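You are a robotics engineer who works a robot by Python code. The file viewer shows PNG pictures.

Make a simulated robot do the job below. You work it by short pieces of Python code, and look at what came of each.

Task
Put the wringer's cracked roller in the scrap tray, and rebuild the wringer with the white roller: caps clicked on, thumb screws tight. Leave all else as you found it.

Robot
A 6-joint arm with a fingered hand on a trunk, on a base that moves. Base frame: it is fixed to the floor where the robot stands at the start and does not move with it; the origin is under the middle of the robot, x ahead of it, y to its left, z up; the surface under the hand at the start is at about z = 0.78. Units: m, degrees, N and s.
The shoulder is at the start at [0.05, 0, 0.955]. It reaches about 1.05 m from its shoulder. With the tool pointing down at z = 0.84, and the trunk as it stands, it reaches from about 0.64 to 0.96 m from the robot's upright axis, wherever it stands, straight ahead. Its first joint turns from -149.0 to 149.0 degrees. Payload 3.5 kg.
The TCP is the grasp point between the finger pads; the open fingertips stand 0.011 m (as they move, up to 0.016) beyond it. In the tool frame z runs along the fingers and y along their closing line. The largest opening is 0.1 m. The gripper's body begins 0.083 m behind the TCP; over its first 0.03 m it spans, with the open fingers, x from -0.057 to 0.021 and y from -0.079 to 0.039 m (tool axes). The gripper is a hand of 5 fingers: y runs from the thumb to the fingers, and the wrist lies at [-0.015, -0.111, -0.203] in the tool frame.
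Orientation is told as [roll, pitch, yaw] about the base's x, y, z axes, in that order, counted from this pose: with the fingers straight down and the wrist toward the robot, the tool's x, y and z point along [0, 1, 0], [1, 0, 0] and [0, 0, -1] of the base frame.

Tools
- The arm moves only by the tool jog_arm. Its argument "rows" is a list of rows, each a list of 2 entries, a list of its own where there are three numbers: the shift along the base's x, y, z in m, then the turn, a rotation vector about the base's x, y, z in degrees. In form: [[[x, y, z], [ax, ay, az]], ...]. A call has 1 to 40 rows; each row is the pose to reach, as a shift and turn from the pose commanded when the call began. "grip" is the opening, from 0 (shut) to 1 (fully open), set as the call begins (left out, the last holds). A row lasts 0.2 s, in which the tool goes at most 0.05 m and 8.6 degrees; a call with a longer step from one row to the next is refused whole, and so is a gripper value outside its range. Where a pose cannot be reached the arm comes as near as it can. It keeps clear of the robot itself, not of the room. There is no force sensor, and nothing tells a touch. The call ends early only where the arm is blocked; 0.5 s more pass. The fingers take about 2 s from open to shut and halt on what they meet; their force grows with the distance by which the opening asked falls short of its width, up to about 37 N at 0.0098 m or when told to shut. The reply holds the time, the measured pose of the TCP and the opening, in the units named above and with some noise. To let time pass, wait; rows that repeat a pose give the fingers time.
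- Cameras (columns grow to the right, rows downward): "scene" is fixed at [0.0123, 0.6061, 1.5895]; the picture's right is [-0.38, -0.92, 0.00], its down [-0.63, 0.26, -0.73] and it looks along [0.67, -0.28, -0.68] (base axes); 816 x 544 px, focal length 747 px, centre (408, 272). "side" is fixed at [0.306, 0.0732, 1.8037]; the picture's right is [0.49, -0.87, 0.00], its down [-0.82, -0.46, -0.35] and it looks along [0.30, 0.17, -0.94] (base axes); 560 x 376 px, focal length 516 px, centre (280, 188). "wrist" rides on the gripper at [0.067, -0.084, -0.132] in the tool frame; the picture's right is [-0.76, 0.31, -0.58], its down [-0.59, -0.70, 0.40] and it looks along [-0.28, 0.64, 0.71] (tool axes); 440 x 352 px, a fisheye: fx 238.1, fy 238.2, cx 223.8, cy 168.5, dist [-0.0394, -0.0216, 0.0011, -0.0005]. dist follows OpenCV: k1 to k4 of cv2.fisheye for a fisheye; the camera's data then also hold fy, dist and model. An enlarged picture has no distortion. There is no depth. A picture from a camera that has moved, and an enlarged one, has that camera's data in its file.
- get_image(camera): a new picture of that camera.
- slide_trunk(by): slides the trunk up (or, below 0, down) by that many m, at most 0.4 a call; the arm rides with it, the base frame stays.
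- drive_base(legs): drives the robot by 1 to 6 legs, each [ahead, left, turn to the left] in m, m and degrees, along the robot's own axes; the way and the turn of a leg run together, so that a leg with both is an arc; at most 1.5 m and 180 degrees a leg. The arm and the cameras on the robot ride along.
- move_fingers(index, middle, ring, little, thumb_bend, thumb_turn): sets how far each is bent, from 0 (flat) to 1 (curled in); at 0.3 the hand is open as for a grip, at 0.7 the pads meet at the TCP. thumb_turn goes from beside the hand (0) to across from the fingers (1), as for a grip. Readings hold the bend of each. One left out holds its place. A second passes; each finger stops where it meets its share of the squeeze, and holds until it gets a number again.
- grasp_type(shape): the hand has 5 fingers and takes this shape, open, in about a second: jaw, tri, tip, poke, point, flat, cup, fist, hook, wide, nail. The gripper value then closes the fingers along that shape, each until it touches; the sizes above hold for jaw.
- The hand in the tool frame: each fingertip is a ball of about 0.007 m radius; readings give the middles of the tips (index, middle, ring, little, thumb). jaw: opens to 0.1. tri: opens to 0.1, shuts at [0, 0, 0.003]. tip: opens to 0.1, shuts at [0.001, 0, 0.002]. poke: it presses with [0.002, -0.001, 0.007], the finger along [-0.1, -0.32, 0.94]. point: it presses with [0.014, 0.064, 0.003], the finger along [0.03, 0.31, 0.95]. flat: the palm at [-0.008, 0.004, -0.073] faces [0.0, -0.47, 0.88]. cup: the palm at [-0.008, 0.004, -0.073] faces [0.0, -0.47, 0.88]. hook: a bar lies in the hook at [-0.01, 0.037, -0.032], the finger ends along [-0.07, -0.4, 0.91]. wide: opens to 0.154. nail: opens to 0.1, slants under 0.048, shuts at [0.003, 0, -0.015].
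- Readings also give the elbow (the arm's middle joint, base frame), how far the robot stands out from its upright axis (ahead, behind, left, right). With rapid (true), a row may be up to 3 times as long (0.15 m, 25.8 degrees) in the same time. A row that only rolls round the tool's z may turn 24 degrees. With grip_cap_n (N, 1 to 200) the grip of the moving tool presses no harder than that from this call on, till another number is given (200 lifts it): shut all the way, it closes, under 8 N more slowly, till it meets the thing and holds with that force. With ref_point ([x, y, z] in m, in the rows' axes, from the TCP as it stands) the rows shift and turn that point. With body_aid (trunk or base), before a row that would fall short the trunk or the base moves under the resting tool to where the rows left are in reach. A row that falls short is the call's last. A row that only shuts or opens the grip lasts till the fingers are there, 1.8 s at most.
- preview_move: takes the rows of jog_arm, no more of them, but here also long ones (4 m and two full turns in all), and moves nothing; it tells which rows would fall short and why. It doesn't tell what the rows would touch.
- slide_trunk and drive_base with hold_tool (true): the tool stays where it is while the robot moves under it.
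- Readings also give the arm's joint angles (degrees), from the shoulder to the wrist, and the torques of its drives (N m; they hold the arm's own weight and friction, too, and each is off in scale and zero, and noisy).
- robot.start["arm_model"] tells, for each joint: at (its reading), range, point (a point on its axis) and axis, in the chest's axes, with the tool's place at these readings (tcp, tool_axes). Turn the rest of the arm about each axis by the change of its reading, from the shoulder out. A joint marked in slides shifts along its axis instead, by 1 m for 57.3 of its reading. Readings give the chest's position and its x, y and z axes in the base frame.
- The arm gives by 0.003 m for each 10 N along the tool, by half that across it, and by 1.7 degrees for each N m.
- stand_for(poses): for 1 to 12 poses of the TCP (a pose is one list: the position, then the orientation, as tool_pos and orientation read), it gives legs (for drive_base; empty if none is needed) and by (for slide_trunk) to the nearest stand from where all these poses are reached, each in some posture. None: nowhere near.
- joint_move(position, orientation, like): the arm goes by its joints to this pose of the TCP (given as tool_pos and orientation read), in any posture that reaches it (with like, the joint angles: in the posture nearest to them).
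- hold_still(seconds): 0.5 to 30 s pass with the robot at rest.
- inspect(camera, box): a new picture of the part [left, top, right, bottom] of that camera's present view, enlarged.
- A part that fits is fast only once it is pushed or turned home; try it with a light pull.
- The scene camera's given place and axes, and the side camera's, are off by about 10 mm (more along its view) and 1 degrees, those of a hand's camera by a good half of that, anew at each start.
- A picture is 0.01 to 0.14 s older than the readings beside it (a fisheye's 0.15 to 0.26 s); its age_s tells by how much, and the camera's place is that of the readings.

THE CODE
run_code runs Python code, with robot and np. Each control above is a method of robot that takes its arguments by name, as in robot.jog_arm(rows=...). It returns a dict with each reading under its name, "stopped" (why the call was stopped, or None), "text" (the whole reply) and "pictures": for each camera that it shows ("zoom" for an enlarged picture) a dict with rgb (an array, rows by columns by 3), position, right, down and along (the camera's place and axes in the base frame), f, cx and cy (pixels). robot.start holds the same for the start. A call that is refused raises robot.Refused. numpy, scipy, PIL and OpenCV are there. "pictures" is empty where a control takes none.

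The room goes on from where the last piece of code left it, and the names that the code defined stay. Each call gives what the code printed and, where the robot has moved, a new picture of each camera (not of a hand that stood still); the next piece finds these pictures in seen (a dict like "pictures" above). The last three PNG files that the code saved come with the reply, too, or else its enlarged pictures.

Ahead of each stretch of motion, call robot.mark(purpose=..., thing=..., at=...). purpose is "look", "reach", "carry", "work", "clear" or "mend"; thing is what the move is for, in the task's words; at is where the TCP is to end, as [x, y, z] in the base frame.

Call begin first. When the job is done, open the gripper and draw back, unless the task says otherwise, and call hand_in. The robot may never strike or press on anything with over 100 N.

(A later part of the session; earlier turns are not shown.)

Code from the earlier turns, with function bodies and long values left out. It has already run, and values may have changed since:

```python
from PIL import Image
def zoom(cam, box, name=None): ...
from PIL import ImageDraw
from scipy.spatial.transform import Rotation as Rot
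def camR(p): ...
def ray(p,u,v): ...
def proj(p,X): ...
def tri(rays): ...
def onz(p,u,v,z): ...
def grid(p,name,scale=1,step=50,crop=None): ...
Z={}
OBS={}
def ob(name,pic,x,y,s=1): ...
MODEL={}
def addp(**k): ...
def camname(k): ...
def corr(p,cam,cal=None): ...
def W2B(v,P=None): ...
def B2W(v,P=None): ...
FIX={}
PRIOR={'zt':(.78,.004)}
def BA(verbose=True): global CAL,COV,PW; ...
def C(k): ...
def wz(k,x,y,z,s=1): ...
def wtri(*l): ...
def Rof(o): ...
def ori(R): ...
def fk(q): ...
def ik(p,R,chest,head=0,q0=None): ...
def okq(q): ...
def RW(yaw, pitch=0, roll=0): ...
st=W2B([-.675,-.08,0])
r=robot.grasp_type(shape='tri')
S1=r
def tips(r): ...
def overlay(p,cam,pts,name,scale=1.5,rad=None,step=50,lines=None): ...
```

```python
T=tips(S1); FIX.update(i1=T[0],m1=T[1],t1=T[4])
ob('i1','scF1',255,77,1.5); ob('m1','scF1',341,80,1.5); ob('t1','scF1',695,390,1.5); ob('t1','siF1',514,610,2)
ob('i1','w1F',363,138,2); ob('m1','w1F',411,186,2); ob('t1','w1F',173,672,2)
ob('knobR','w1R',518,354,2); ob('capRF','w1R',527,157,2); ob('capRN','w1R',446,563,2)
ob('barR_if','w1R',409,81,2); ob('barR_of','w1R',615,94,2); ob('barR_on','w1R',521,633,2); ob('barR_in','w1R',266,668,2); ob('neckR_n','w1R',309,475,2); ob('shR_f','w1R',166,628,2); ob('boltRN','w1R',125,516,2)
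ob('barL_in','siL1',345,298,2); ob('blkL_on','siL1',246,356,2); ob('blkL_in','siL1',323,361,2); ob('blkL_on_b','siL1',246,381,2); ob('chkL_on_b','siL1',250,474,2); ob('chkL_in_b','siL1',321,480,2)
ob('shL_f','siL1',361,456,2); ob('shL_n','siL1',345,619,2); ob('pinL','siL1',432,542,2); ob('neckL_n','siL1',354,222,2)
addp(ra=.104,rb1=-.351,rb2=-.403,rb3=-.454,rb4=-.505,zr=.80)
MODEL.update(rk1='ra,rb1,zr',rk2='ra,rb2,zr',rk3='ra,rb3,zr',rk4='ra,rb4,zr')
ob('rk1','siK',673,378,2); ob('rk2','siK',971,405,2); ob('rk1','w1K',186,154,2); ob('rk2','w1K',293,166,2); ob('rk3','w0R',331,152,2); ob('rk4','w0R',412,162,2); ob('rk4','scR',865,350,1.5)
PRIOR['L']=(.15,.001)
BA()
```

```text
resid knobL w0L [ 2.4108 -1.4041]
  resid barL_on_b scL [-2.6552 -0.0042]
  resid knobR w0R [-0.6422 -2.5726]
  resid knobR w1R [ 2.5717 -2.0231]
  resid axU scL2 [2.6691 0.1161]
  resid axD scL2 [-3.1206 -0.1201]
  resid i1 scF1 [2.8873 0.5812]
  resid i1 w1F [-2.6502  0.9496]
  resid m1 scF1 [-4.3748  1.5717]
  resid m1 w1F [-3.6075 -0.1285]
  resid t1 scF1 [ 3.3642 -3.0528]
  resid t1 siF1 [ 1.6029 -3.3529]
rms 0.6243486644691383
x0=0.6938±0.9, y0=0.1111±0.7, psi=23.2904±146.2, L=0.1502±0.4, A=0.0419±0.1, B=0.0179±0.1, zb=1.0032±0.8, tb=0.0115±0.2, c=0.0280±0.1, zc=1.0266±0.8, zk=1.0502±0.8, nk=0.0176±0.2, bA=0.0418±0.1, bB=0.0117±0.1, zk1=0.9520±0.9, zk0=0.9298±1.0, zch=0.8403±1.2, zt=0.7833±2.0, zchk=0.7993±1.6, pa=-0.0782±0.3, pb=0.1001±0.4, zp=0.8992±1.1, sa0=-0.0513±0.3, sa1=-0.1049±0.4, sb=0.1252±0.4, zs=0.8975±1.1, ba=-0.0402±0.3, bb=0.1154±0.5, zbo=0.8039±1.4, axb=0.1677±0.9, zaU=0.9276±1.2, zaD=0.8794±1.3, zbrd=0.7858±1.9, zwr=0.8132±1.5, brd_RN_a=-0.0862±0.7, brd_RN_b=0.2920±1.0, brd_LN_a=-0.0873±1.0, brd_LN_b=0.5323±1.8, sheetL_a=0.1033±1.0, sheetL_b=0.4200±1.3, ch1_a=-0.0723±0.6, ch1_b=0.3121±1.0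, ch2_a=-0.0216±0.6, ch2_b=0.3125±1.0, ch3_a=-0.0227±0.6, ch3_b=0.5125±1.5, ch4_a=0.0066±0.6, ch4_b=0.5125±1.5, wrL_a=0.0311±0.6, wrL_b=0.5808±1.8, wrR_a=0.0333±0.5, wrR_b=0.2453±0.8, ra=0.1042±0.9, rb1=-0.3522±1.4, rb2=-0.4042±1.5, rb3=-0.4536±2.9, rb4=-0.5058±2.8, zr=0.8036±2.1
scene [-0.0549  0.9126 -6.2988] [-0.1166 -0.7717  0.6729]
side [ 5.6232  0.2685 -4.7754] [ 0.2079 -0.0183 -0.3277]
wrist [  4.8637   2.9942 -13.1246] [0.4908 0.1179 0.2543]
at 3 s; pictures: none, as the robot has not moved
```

```python
from scipy.spatial.transform import Slerp
class ST: pass
S=ST(); S.p=np.array([0.8326,-0.0456,1.1343]); S.R=Rof([-0.1,0.1,-0.1]); S.r=S1; S.log=[]
def status(r=None):
    r=r or S.r; p=np.array(r['tool_pos']); R=Rof(r['orientation'])
    e=Rot.from_matrix(R@S.R.T).as_rotvec(degrees=True); o=np.array(r['orientation'])-[0,0,PW['psi']]
    print(f"t={r['clock']} stop={r['stopped']} W={B2W(p)} ori={np.round(o,1)} err(mm,W)={np.round((B2W(p)-B2W(S.p))*1000,1)} rot err={np.round(e,1)} gap={r['finger_gap']} tq={r['joint torques']} q={r['joint angles']} chestz={r['chest position'][2]}")
def plan(wps,v=.04,w=8.0,blend=.03,acc=2.0):
    # wps: (pos_base, R[, speed]) ; rounded corners, eased ends
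    P=[S.p]+[np.array(x[0],float) for x in wps]; Rs=[S.R]+[x[1] for x in wps]; V=[(x[2] if len(x)>2 else v) for x in wps]
    n=len(wps); sl=Slerp(np.arange(n+1),Rot.from_matrix(np.array(Rs)))
    Ls=[np.linalg.norm(P[i+1]-P[i]) for i in range(n)]
    lin=lambda s:(lambda i:P[i]+(P[i+1]-P[i])*(s-i))(min(int(s),n-1))
    ss=np.linspace(0,n,n*200+1); X=np.array([lin(s) for s in ss])
    for i in range(1,n):
        b=min(blend,Ls[i-1]*.45,Ls[i]*.45)
        if b<1e-4: continue
        s0=i-b/Ls[i-1]; s1=i+b/Ls[i]; A,Bp=lin(s0),lin(s1)
        for j in np.where((ss>s0)&(ss<s1))[0]:
            t=(ss[j]-s0)/(i-s0)*.5 if ss[j]<i else .5+(ss[j]-i)/(s1-i)*.5
            X[j]=(1-t)**2*A+2*t*(1-t)*P[i]+t*t*Bp
    RR=sl(ss); da=np.degrees((RR[1:]*RR[:-1].inv()).magnitude()); dx=np.linalg.norm(np.diff(X,axis=0),axis=1)
    ds=np.maximum(np.maximum(dx,da*.045/w*1.0),1e-9); 
    vs=np.array([V[min(int(s),n-1)] for s in ss[:-1]])
    lim=ds/np.maximum(np.maximum(dx/vs,da/w),1e-12)
    a=.045/acc; vv=np.r_[0,np.minimum(lim[1:],lim[:-1]),0]
    for j in range(1,len(vv)): vv[j]=min(vv[j],np.sqrt(vv[j-1]**2+2*a*ds[j-1]))
    for j in range(len(vv)-2,-1,-1): vv[j]=min(vv[j],np.sqrt(vv[j+1]**2+2*a*ds[j]))
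    T=np.r_[0,np.cumsum(ds/np.maximum((vv[1:]+vv[:-1])/2,1e-9))]
    N=max(1,int(np.ceil(T[-1]-1e-6))); tt=np.linspace(0,T[-1],N+1)[1:]
    sj=np.interp(tt,T,ss); sj[-1]=n
    return [(np.array([np.interp(s,ss,X[:,k]) for k in range(3)]),sl(s).as_matrix()) for s in sj]
def torows(poses): return [[[float(x) for x in p-S.p],[float(x) for x in Rot.from_matrix(R@S.R.T).as_rotvec(degrees=True)]] for p,R in poses]
def run(poses,quiet=False,**kw):
    for i in range(0,len(poses),40):
        ch=poses[i:i+40]; r=robot.jog_arm(rows=torows(ch),**kw); S.r=r; S.p,S.R=ch[-1][0].copy(),ch[-1][1].copy()
        S.log.append((S.p.copy(),S.R.copy(),{k:v for k,v in r.items() if k!='pictures'}))
        if r['stopped']: print('STOPPED',r['text']); status(); raise RuntimeError('stopped')
    if not quiet: status()
    return r
def go(wps,v=.04,w=8.0,blend=.03,quiet=False,**kw): return run(plan(wps,v,w,blend),quiet,**kw)
def grip(g,quiet=False,**kw): return run([(S.p,S.R)],quiet,grip=g,**kw)
def prev(wps,**k): 
    ps=plan(wps,**k); print(len(ps),'rows',robot.preview_move(rows=torows(ps[:40]))['text'])
def mark(purpose,thing,at): robot.mark(purpose=purpose,thing=thing,at=[round(float(x),4) for x in at])
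def zat(cam,Xw,size,key,name=None,scale=None,pts=None,rad=None,lines=None,step=50):
    # enlarged picture about a point of the wringer frame; size in px of the plain picture
    p=corr(robot.get_image(camera=cam)['pictures'][cam],cam); u,v=proj(p,W2B(Xw))[0]; H,Wd=p['rgb'].shape[:2]
    hw=size/2; hh=hw*(H/Wd if cam!='wrist' else 1); u=np.clip(u,hw,Wd-hw); v=np.clip(v,hh,H-hh)
    Z[key]=zoom(cam,[int(u-hw),int(v-hh),int(u+hw),int(v+hh)])
    if name: overlay(Z[key],cam,pts,name,scale or (1.5 if cam=='scene' else 2),rad,step,lines)
    return Z[key]
tgt=[(W2B([0,-.15,1.10]),RW(-80)),(W2B([0,-.15,1.08]),RW(-85))]
prev(tgt)
mark('reach','right thumb screw',W2B([0,-.15,1.043]))
go(tgt,grip=.6)
print(S.r['fingertips'],S.r['bend'])
```

```text
10 rows every row is in reach
fingertips at the last pose, as now bent (base frame): [[0.785, -0.073, 1.08], [0.771, -0.083, 1.076], [0.724, -0.025, 1.117], [0.715, -0.033, 1.121], [0.725, 0.023, 1.077]]
t=6.1 stop=None W=[-0.0024 -0.1498  1.0804] ori=[ -0.1  -0.3 -85. ] err(mm,W)=[-2.4  0.2  0.4] rot err=[-0.3 -0.1  0. ] gap=0.0605 tq=[-0.16, 17.64, 0.01, 12.46, -0.69, 0.35, 0.05] q=[-28.5, 118.9, 0.0, 11.5, -40.8, -112.7, 71.7] chestz=0.9557
[[0.009, 0.0374, 0.0046], [-0.0086, 0.0374, 0.003], [-0.0243, -0.0168, -0.0415], [-0.0326, -0.0168, -0.0487], [0.0, -0.0389, 0.0031]] [0.46, 0.46, 0.94, 0.96, 0.46, 1.0]
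at 6 s; pictures: scene, wrist, side
```

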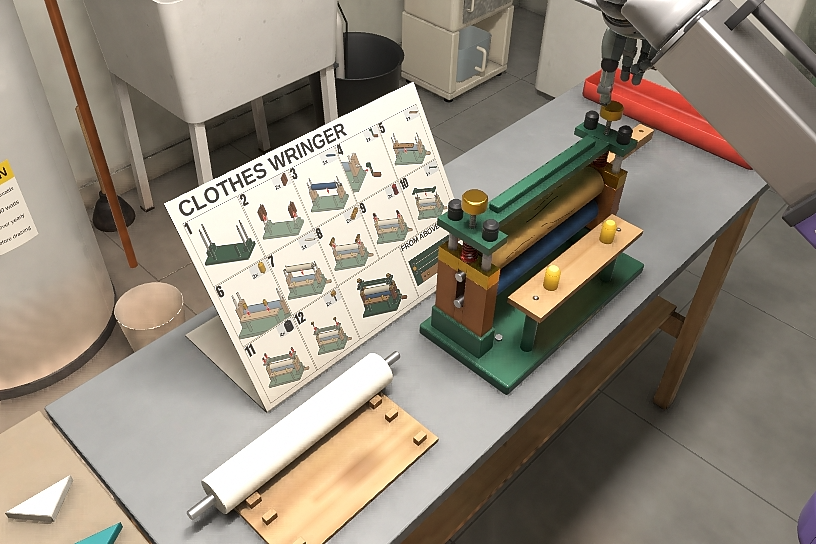

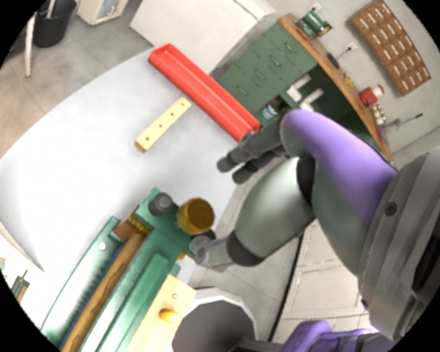

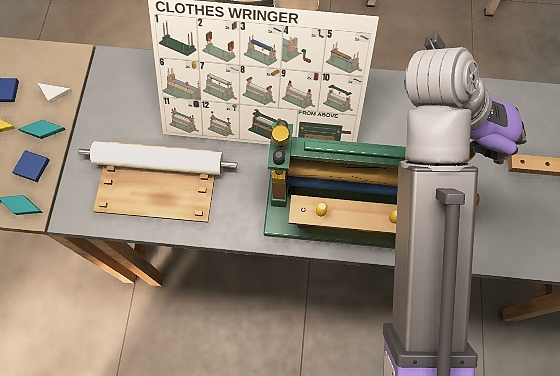

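```python
S2=S.r
def mpts(names): return np.array([W2B(eval(MODEL[n],{},PW)) for n in names])
mp=mpts(['knobR','capRF','capRN','barR_if','barR_of','barR_in','barR_on','rk1','rk2','rk3','rk4','pinR','shR_f','shR_n'])
Z['w2R']=zoom('wrist',[125,175,235,285]); overlay(Z['w2R'],'wrist',np.r_[mp,tips(S2)],'a.png',2)
Z['w2K']=zoom('wrist',[120,80,210,170]); overlay(Z['w2K'],'wrist',mp,'b.png',2)
Z['scF2']=zoom('scene',[550,50,686,141]); overlay(Z['scF2'],'scene',tips(S2),'c.png',1.5,.007)
```

```text
at 6 s; pictures: a.png, b.png, c.png
```

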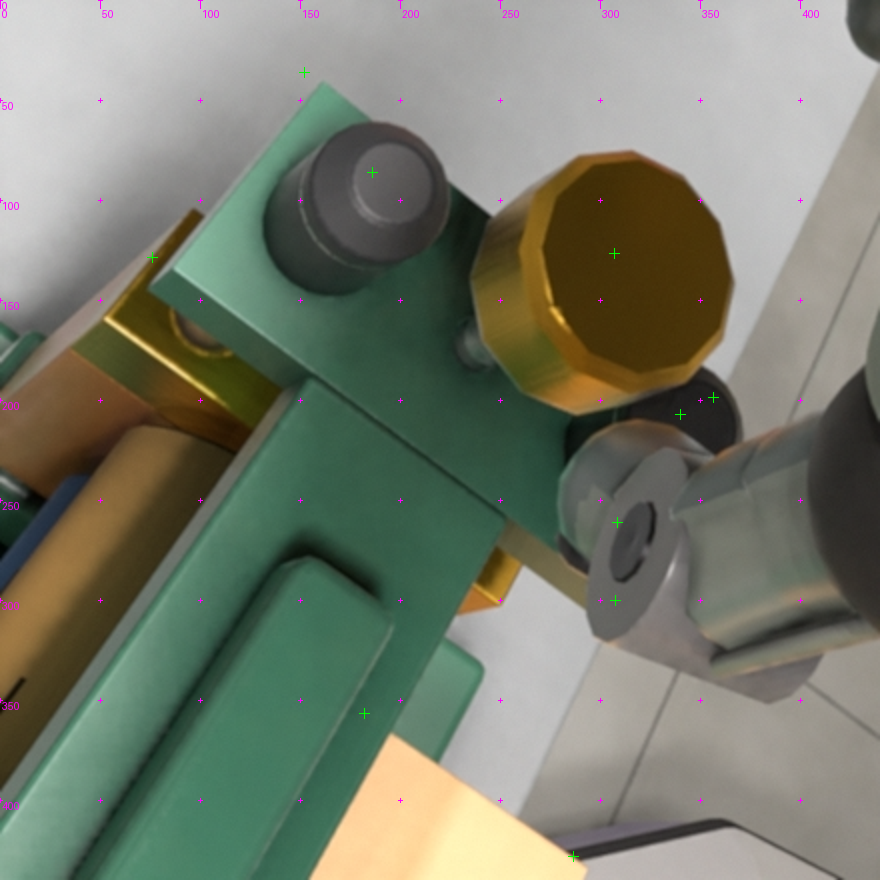

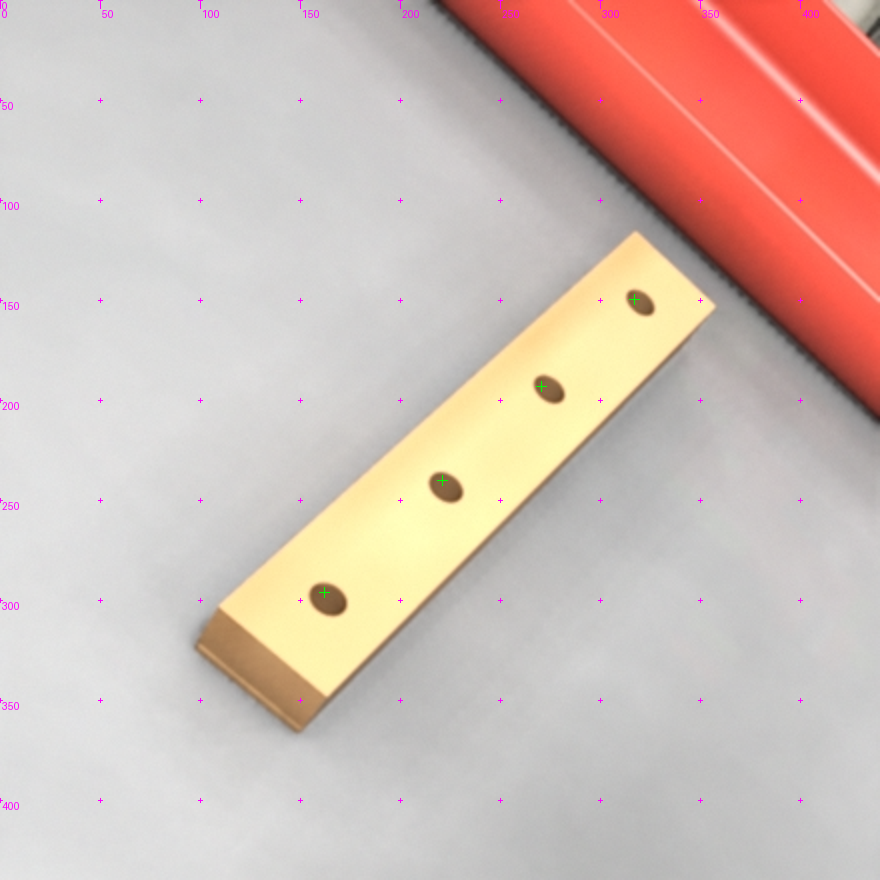

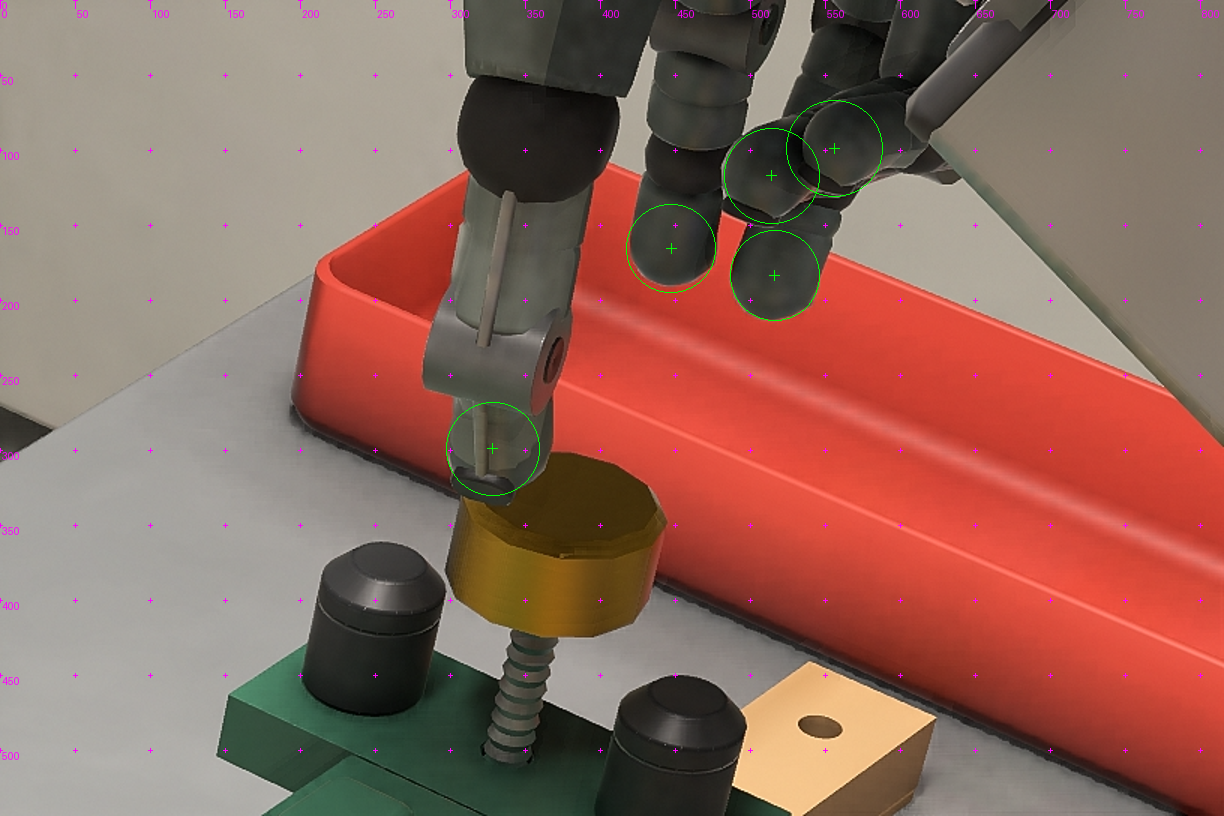

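```python
T=tips(S2); FIX.update(i2=T[0],m2=T[1],t2=T[4])
ob('i2','scF2',672,243,1.5); ob('m2','scF2',773,276,1.5); ob('t2','scF2',501,447,1.5); ob('t2','w2R',622,492,2)
ob('knobR','w2R',635,269,2); ob('capRF','w2R',392,182,2); ob('barR_of','w2R',325,82,2); ob('barR_if','w2R',171,271,2); ob('barR_if_b','w2R',149,289,2); ob('neckR_n','w2R',506,518,2)
ob('blkR_if','w2R',107,319,2); ob('blkR_of','w2R',194,209,2); ob('blkR_if_b','w2R',75,350,2); ob('blkR_in','w2R',501,604,2); ob('shR_f','w2R',392,733,2); ob('shR_n','w2R',587,867,2)
ob('rk1','w2K',328,599,2); ob('rk2','w2K',446,487,2); ob('rk3','w2K',549,389,2); ob('rk4','w2K',640,302,2)
OBS.pop('axU'); OBS.pop('axD')
BA()
```

```text
resid knobL w0L [ 2.4366 -1.7154]
  resid barL_on_b scL [-2.5801  0.1314]
  resid knobR w0R [-0.8389 -2.5729]
  resid knobR w1R [ 2.3923 -2.1294]
  resid barR_in w1R [-1.7078  1.0447]
  resid shR_f w2R [-5.7687 -4.8734]
  resid i1 scF1 [3.0022 1.1654]
  resid m1 scF1 [-4.3808  2.1665]
  resid t1 scF1 [ 2.7281 -2.7631]
  resid t1 siF1 [ 8.9262 -4.9338]
  resid t1 w1F [ 4.5419 -3.8009]
  resid i2 scF2 [-1.3188  3.6467]
  resid t2 scF2 [-5.8635  0.6143]
  resid t2 w2R [6.8399 8.663 ]
  resid blkR_if_b w2R [-1.9996 -0.6489]
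rms 0.7687282868048689
x0=0.6915±0.6, y0=0.1128±0.6, psi=23.3122±131.7, L=0.1502±0.4, A=0.0419±0.1, B=0.0180±0.1, zb=1.0047±0.7, tb=0.0115±0.2, c=0.0280±0.1, zc=1.0281±0.6, zk=1.0516±0.6, nk=0.0175±0.2, bA=0.0417±0.1, bB=0.0117±0.1, zk1=0.9535±0.8, zk0=0.9314±0.8, zch=0.8419±1.1, zt=0.7850±1.9, zchk=0.8011±1.5, pa=-0.0782±0.3, pb=0.1001±0.3, zp=0.9008±1.0, sa0=-0.0514±0.3, sa1=-0.1049±0.4, sb=0.1250±0.4, zs=0.8991±0.9, ba=-0.0402±0.3, bb=0.1152±0.4, zbo=0.8054±1.2, axb=0.1677±1000.0, zaU=0.9276±1000.0, zaD=0.8794±1000.0, zbrd=0.7875±1.8, zwr=0.8149±1.4, brd_RN_a=-0.0862±0.7, brd_RN_b=0.2919±1.0, brd_LN_a=-0.0872±1.0, brd_LN_b=0.5321±1.7, sheetL_a=0.1031±1.0, sheetL_b=0.4198±1.3, ch1_a=-0.0723±0.6, ch1_b=0.3120±1.0, ch2_a=-0.0216±0.6, ch2_b=0.3124±1.0, ch3_a=-0.0227±0.6, ch3_b=0.5122±1.4, ch4_a=0.0065±0.6, ch4_b=0.5123±1.4, wrL_a=0.0311±0.6, wrL_b=0.5805±1.6, wrR_a=0.0333±0.5, wrR_b=0.2453±0.8, ra=0.1060±0.6, rb1=-0.3537±1.2, rb2=-0.4059±1.4, rb3=-0.4580±1.9, rb4=-0.5105±2.1, zr=0.8019±1.7
scene [-0.8098  1.5962 -8.6914] [-0.1095 -0.7871  0.6942]
side [ 3.1778  1.4598 -6.4803] [ 0.1745 -0.0134 -0.3008]
wrist [  3.8206   3.4289 -16.1873] [0.4113 0.1587 0.2208]
at 6 s; pictures: none, as the robot has not moved
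```

```python
def merr(r=None):
    r=r or S.r; return np.array(r['tool_pos'])-S.p
e=merr(); 
go([(W2B([0,-.1502,1.045])-e*.7,RW(-85),.015)],grip=.52)
print(S.r['fingertips'])
zat('wrist',[0,-.15,1.04],100,'w3R','a.png',pts=mpts(['knobR','capRF','barR_if']))
```

```text
t=7.5 stop=None W=[ 0.0001 -0.1516  1.043 ] ori=[ -0.2  -0.3 -85. ] err(mm,W)=[-1.6 -1.3 -1.7] rot err=[-0.4  0.  -0. ] gap=0.0512 tq=[0.13, 18.34, 0.71, 11.36, -0.76, 0.44, 0.14] q=[-28.6, 116.1, 0.0, 10.6, -40.2, -110.6, 73.7] chestz=0.9544
[[0.0093, 0.0316, 0.0045], [-0.0087, 0.0328, 0.0033], [-0.0233, -0.0175, -0.0415], [-0.0347, -0.0157, -0.048], [-0.0002, -0.0332, 0.0025]]
at 8 s; pictures: scene, wrist, side, a.png
```

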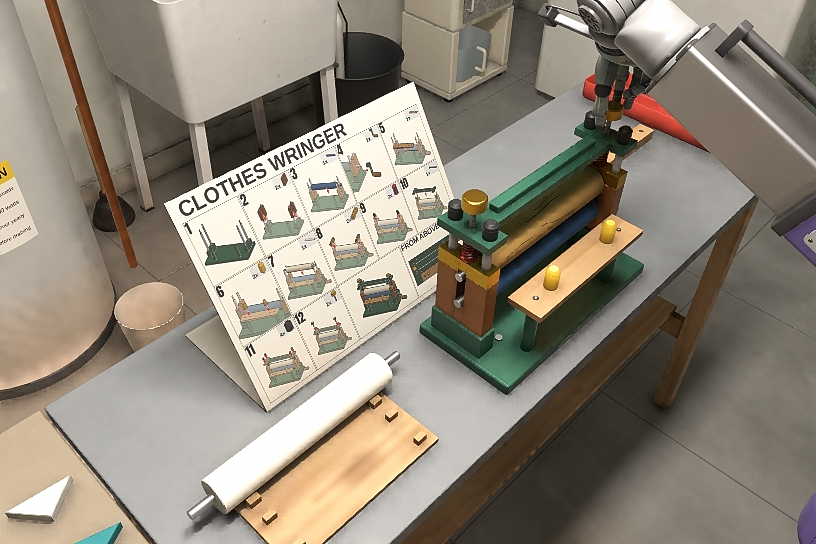

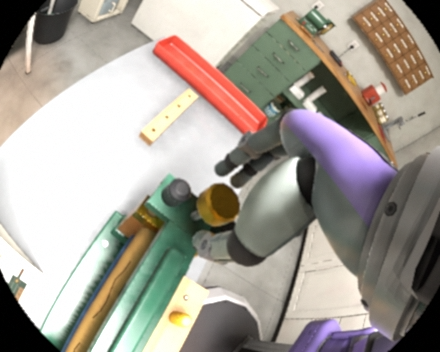

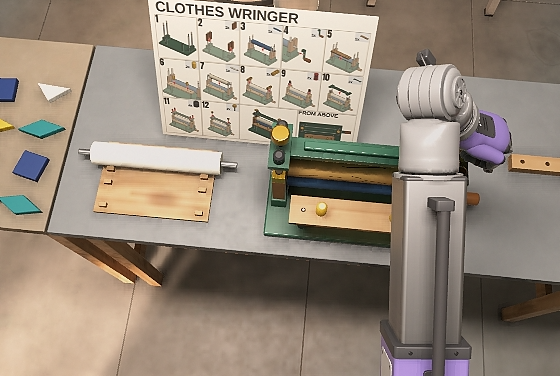

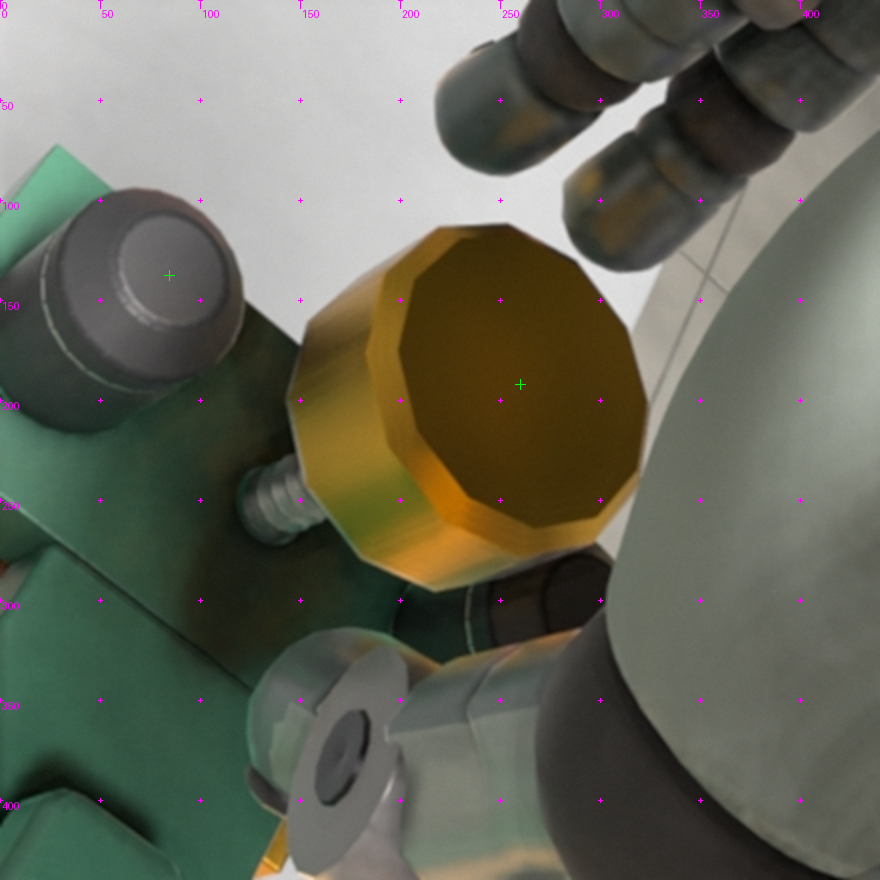

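```python
g=robot.get_image(camera='wrist'); print(g.keys(), g['text'])
print([robot.get_image(camera='wrist')['pictures']['wrist']['position'] for i in range(3)])
run([(S.p+W2B([0,.001,.0015])-W2B([0,0,0]),S.R)]*4,grip=0.2)
print(S.r['fingertips'],S.r['bend'])
zat('wrist',[0,-.15,1.04],100,'w4R','a.png',pts=mpts(['knobR','capRF','barR_if']))
zat('scene',[0,-.15,1.03],136,'sc4R','b.png',pts=tips(S.r),rad=.007)
```

```text
dict_keys(['stopped', 'text', 'taken', 'pictures']) taken
[array([0.7699, 0.0805, 1.1758]), array([0.7699, 0.0805, 1.1758]), array([0.7699, 0.0805, 1.1758])]
t=8.8 stop=None W=[ 0.0011 -0.1499  1.0463] ori=[ -0.2  -0.3 -85. ] err(mm,W)=[-0.6 -0.6  0.1] rot err=[-0.4  0.  -0. ] gap=0.025 tq=[-1.34, 18.18, 0.23, 12.22, -0.68, 0.45, 0.12] q=[-28.7, 116.2, 0.0, 10.7, -40.2, -110.8, 73.7] chestz=0.9543
[[0.0082, 0.019, 0.0041], [-0.0092, 0.0187, 0.0038], [-0.0231, -0.0175, -0.0441], [-0.032, -0.0153, -0.0517], [-0.0005, -0.0196, 0.0012]] [0.61, 0.61, 0.95, 0.98, 0.6, 1.0]
at 9 s; pictures: scene, wrist, side, a.png, b.png
```

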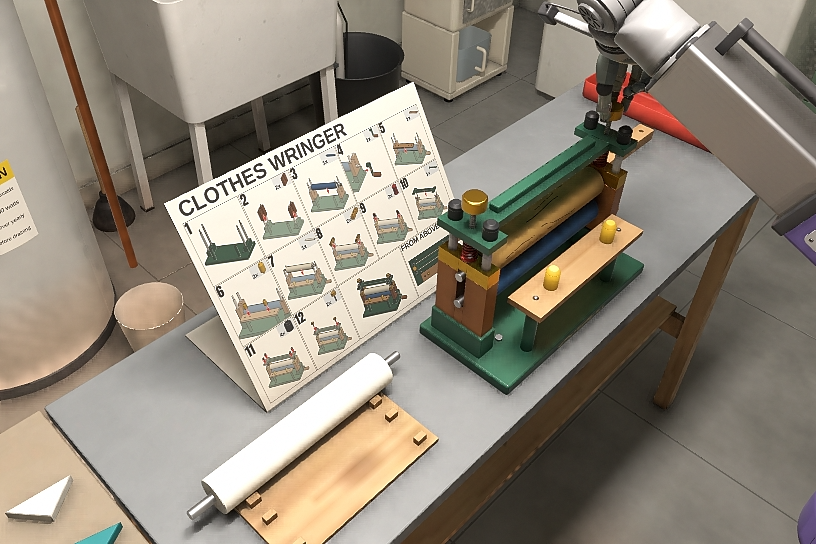

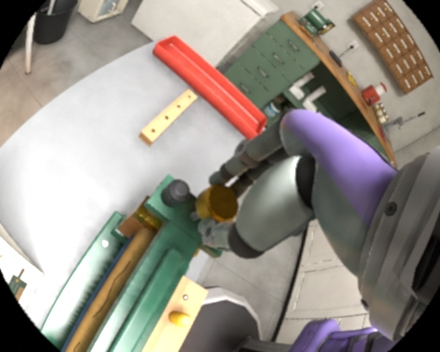

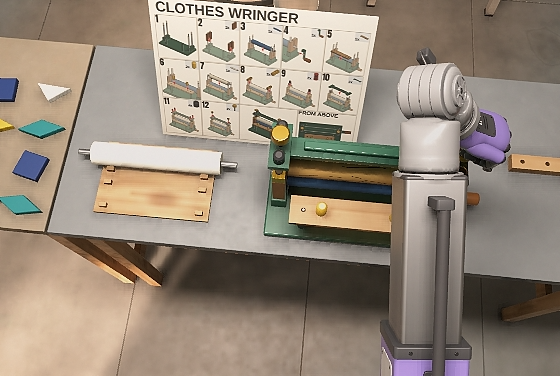

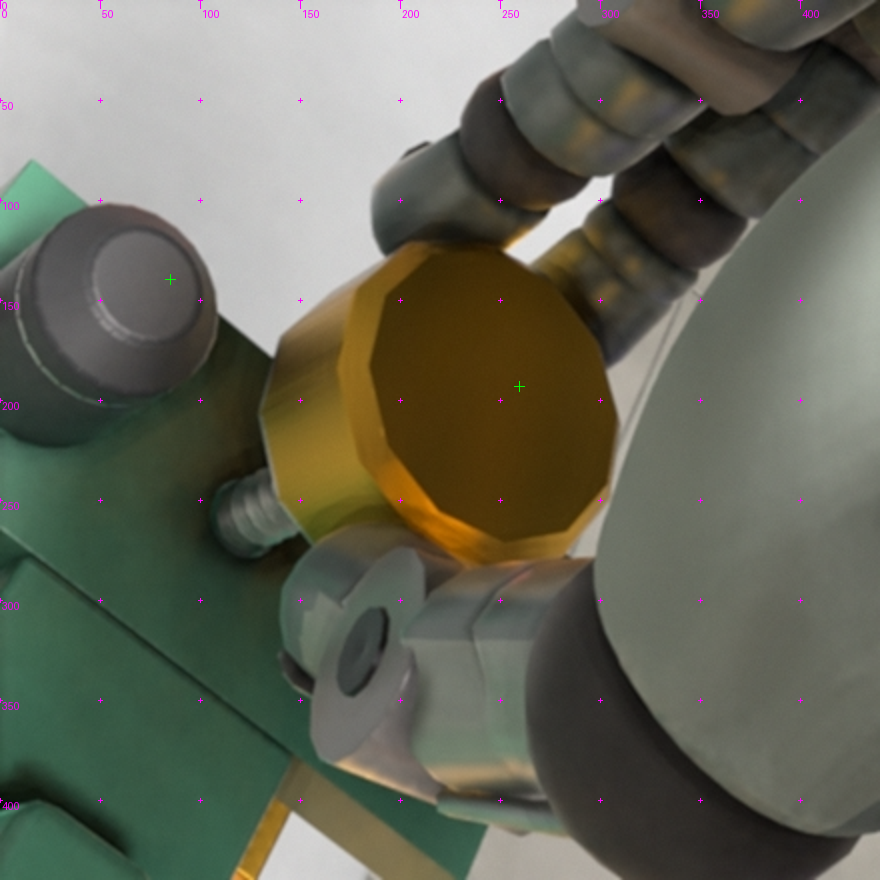

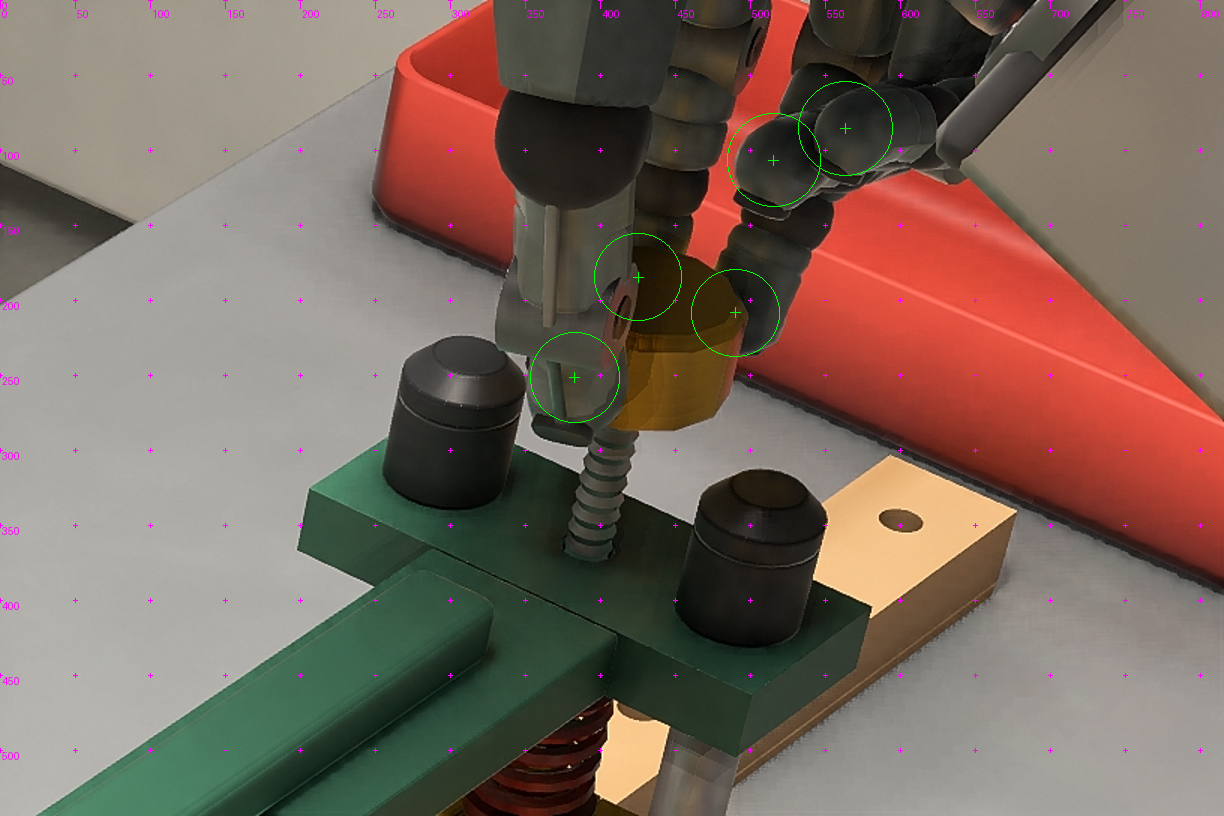

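```python
for k,r in (('w2R',S2),('w3R',S.log[1][2]),('w4R',S.log[2][2]),('w1R',S1),('w0R',robot.start)):
    R=Rof(r['orientation']); print(k,Z[k]['position'],r['tool_pos'],R.T@(Z[k]['position']-np.array(r['tool_pos'])),Z[k]['cx'],Z[k]['cy'],Z[k]['age_s'])
print(S.r['pictures'].keys(), seen['wrist']['position'])
zat('wrist',[0,-.15,1.04],100,'w4R','a.png',pts=mpts(['knobR','capRF','barR_if'])); print(Z['w4R']['position'])
```

```text
w2R [0.77   0.0793 1.2118] [0.7508, -0.0274, 1.0804] [ 0.0673 -0.0842 -0.132 ] 395.1 -21.6 0.212
w3R [0.7699 0.0805 1.1758] [0.7516, -0.0264, 1.043] [ 0.0663 -0.0848 -0.1335] 255.5 52.3 0.217
w4R [0.7706 0.0832 1.1764] [0.7518, -0.0245, 1.0463] [ 0.0672 -0.0852 -0.1308] 246.2 57.2 0.204
w1R [0.7482 0.0219 1.2638] [0.8325, -0.0454, 1.1344] [ 0.0669 -0.0846 -0.1294] 572.2 -185.6 0.185
w0R [0.6378 0.2444 1.2649] [0.722, 0.1771, 1.133] [ 0.0671 -0.0842 -0.132 ] -103.6 -224.5 0.216
dict_keys([]) [0.7706 0.0832 1.1764]
[0.7706 0.0832 1.1764]
at 9 s; pictures: a.png
```

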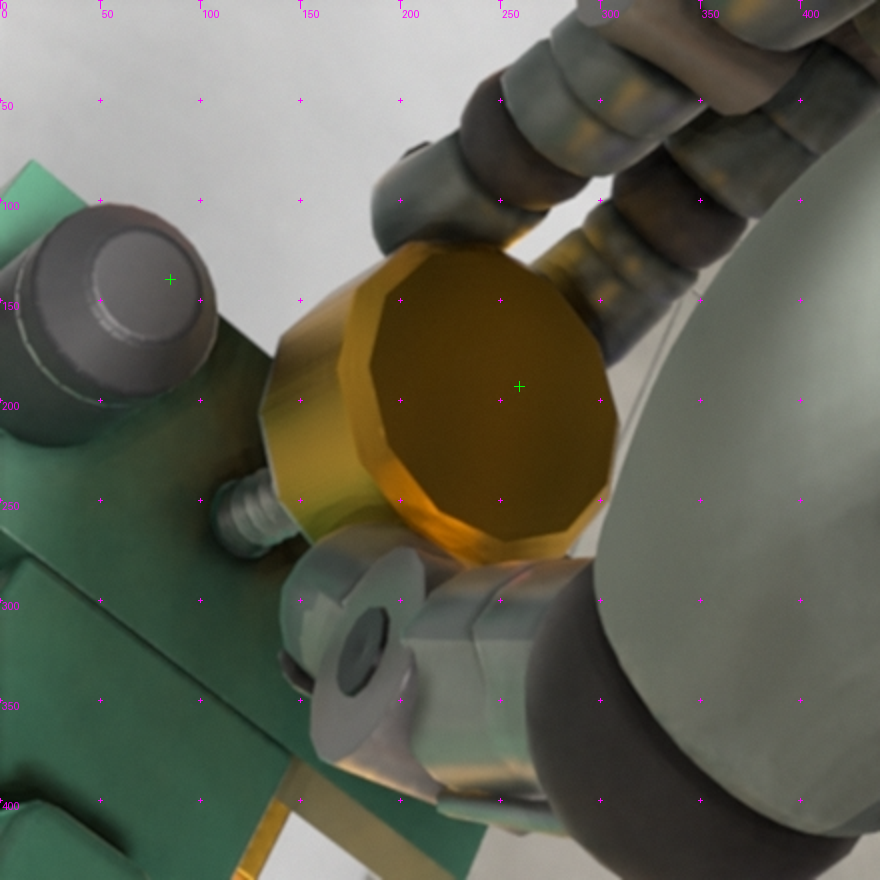

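```python
pR=S.p.copy(); print(B2W(pR))
w=[(pR+[0,0,.0015],RW(85))]
prev(w,w=8.4)
mark('work','right thumb screw',pR)
go(w,w=8.4)
print(S.r['fingertips'],S.r['bend'])
zat('wrist',[0,-.15,1.04],100,'w5R','a.png',pts=mpts(['knobR','capRF','capRN']))
zat('scene',[0,-.15,1.03],136,'sc5R','b.png',pts=mpts(['knobR','capRF','capRN']))
zat('side',[0,-.15,1.03],93,'si5R','c.png',pts=mpts(['knobR','capRF','capRN']))
```

```text
[ 0.0017 -0.1493  1.0462]
23 rows would fall short: row 19, 20, 21, 22, 23 (row 19: the arm would meet the robot's body; short by 0.001 m and 10.0 degrees; no clear posture reaches the last pose from here; it does with the base 0.318 m ahead and -0.318 to the left; it does with the tool turned by [9.0, -28.0, 0.0] degrees about the base axes; with body_aid the robot looks for a place from which the rows are in reach)
fingertips at the last pose, as now bent (base frame): [[0.737, -0.01, 1.044], [0.754, -0.004, 1.044], [0.779, -0.035, 1.092], [0.787, -0.03, 1.1], [0.758, -0.044, 1.046]]
t=13.1 stop=None W=[ 0.0006 -0.1504  1.0469] ori=[-0.2  0.2 51.2] err(mm,W)=[-1.1 -1.  -0.8] rot err=[ -0.2  -0.2 -33.8] gap=0.0255 tq=[-0.98, 17.5, 0.31, 11.25, 0.68, 0.38, 0.16] q=[-8.4, 117.0, 0.0, 9.8, 33.6, -98.3, -55.6] chestz=0.9544
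[[0.0085, 0.0178, 0.0033], [-0.0092, 0.0187, 0.0038], [-0.0227, -0.0195, -0.0547], [-0.032, -0.0168, -0.063], [-0.0003, -0.021, 0.0029]] [0.63, 0.61, 1.0, 1.0, 0.59, 1.0]
at 13 s; pictures: scene, wrist, side, a.png, b.png, c.png
```

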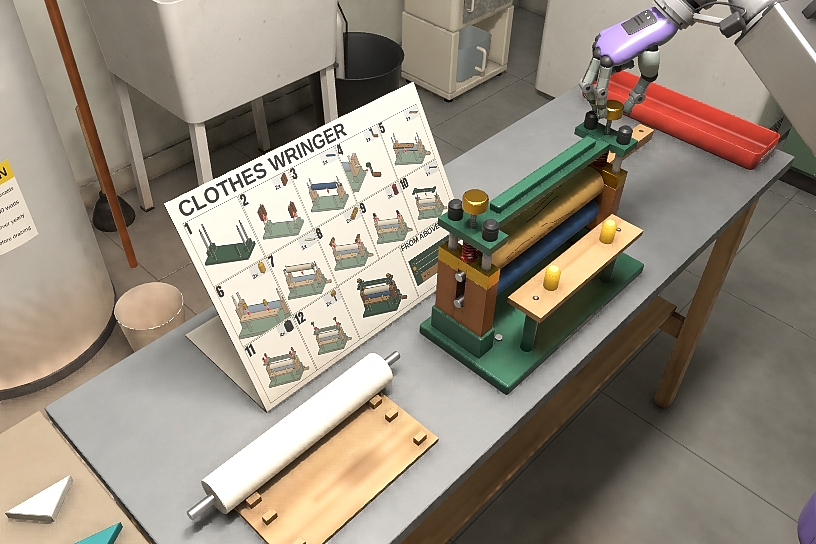

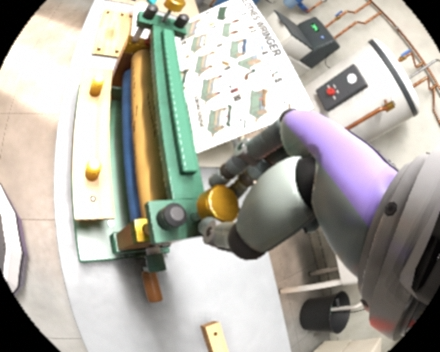

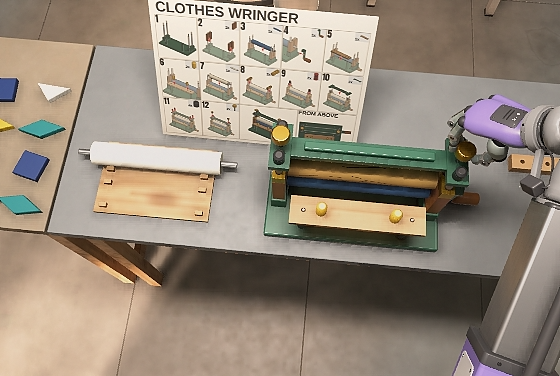

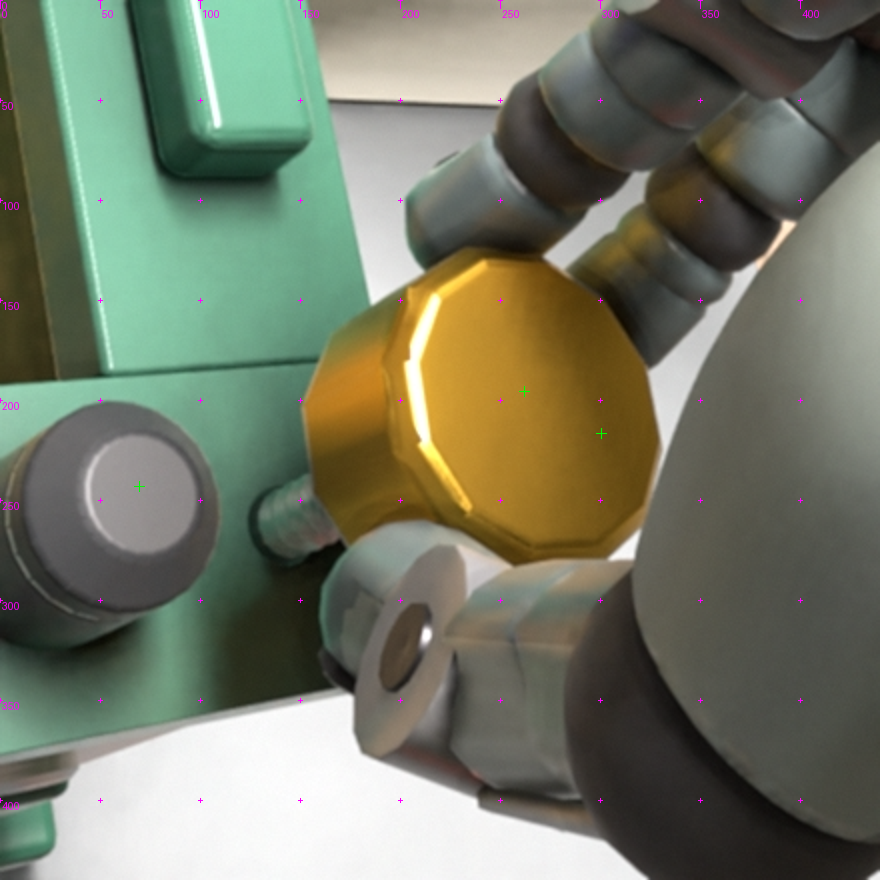

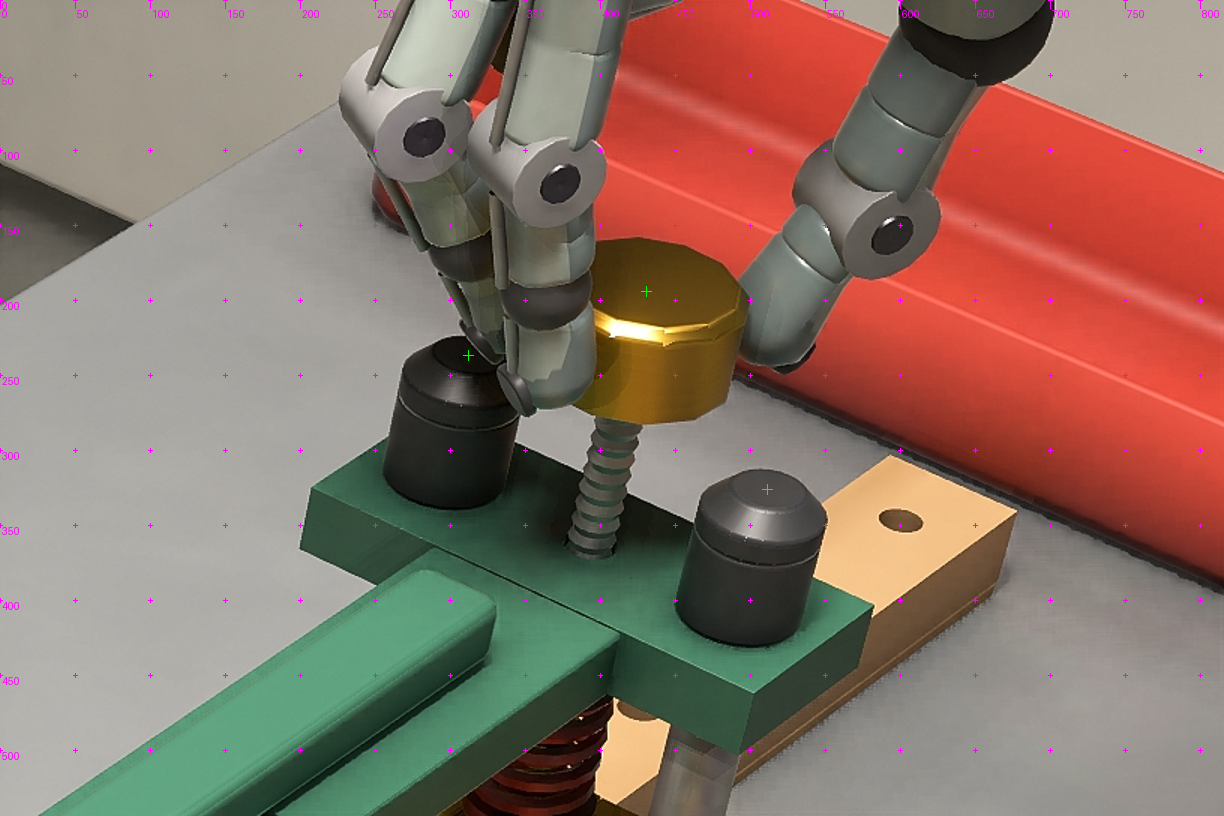

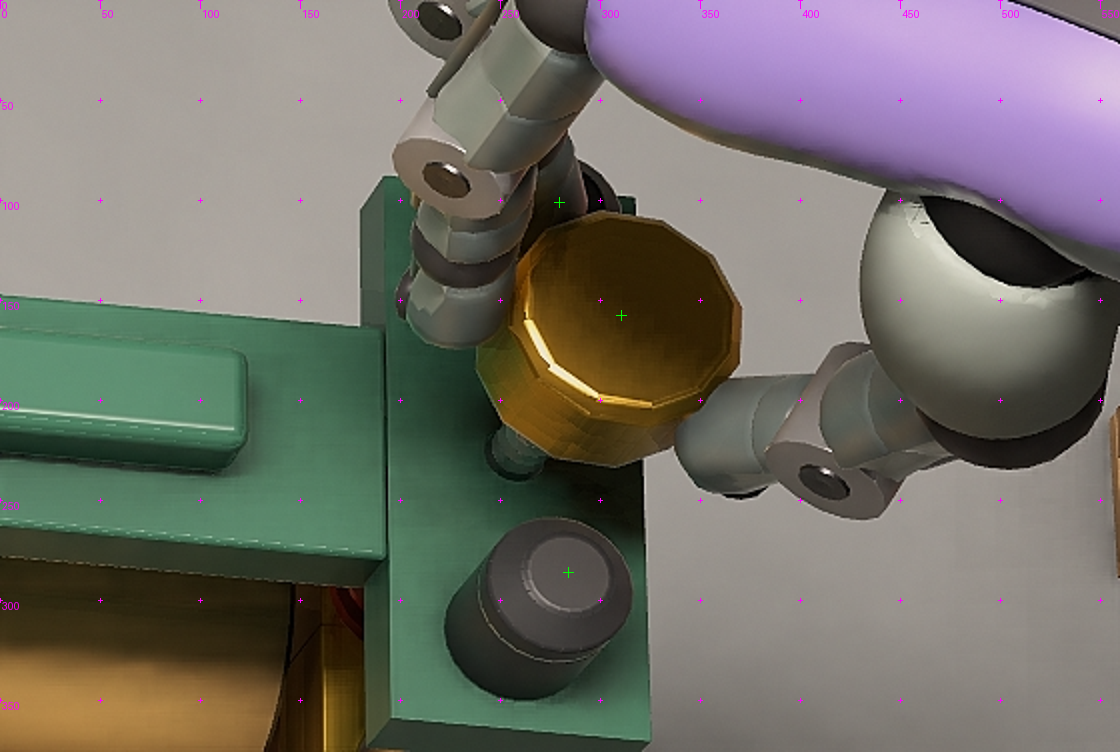

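```python
print(S.r['text'])
print(robot.preview_move(rows=[[[0,0,0],[0,0,0]]])['text']); print(tips(S.r))
for a in (-140,-145,-150): print(a,robot.preview_move(rows=[[[0,0,0],[0,0,a]]])['text'])
```

```text
clock: 13.1
tool_pos: [0.7515, -0.0251, 1.0469]
orientation: [-0.2, 0.2, 74.5]
finger_gap: 0.0255
shape: tri
bend: [0.63, 0.61, 1.0, 1.0, 0.59, 1.0]
fingertips: [[0.0085, 0.0178, 0.0033], [-0.0092, 0.0187, 0.0038], [-0.0227, -0.0195, -0.0547], [-0.032, -0.0168, -0.063], [-0.0003, -0.021, 0.0029]]
joint angles: [-8.4, 117.0, 0.0, 9.8, 33.6, -98.3, -55.6]
joint torques: [-0.98, 17.5, 0.31, 11.25, 0.68, 0.38, 0.16]
elbow: [0.6475, -0.1487, 1.2053]
out of reach, approached as far as the arm can: row 19 (row 19: the arm would meet the robot's body; short by 0.001 m and 10.0 degrees)
joints allow a turn about the tool's z of: [140.0, 0.0]
trunk travel left (down, up): [-0.45, 0.26]
robot x, y, heading: [0.11, -0.2188, -0.1]
stands out: [0.707, 0.346, 0.317, 0.317]
chest position: [0.1114, -0.2194, 0.9544]
chest axes: [[1.0, -0.0017, -0.0009], [0.0017, 1.0, -0.0009], [0.0009, 0.0009, 1.0]]
every row is in reach
fingertips at the last pose, as now bent (base frame): [[0.748, -0.006, 1.045], [0.765, -0.01, 1.044], [0.769, -0.05, 1.103], [0.778, -0.051, 1.111], [0.746, -0.046, 1.045]]
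[[ 0.7481 -0.0057  1.0435]
 [ 0.7654 -0.0096  1.0431]
 [ 0.768  -0.0497  1.1017]
 [ 0.7777 -0.0496  1.1101]
 [ 0.7462 -0.0454  1.0441]]
-140 every row is in reach
fingertips at the last pose, as now bent (base frame): [[0.767, -0.038, 1.045], [0.751, -0.047, 1.044], [0.723, -0.018, 1.103], [0.715, -0.023, 1.111], [0.743, -0.006, 1.045]]
-145 every row is in reach
fingertips at the last pose, as now bent (base frame): [[0.766, -0.04, 1.045], [0.749, -0.046, 1.044], [0.724, -0.015, 1.103], [0.716, -0.02, 1.111], [0.745, -0.006, 1.045]]
-150 would fall short: row 1 (row 1: joint 5 at its end (1 is at the shoulder); short by 0.001 m and 5.0 degrees; the last pose is in reach with the trunk moved by 0.05 m; with body_aid the robot looks for a place from which the rows are in reach)
fingertips at the last pose, as now bent (base frame): [[0.765, -0.041, 1.045], [0.748, -0.046, 1.044], [0.725, -0.013, 1.103], [0.716, -0.017, 1.111], [0.746, -0.005, 1.045]]
at 13 s; pictures: scene, wrist, side
```

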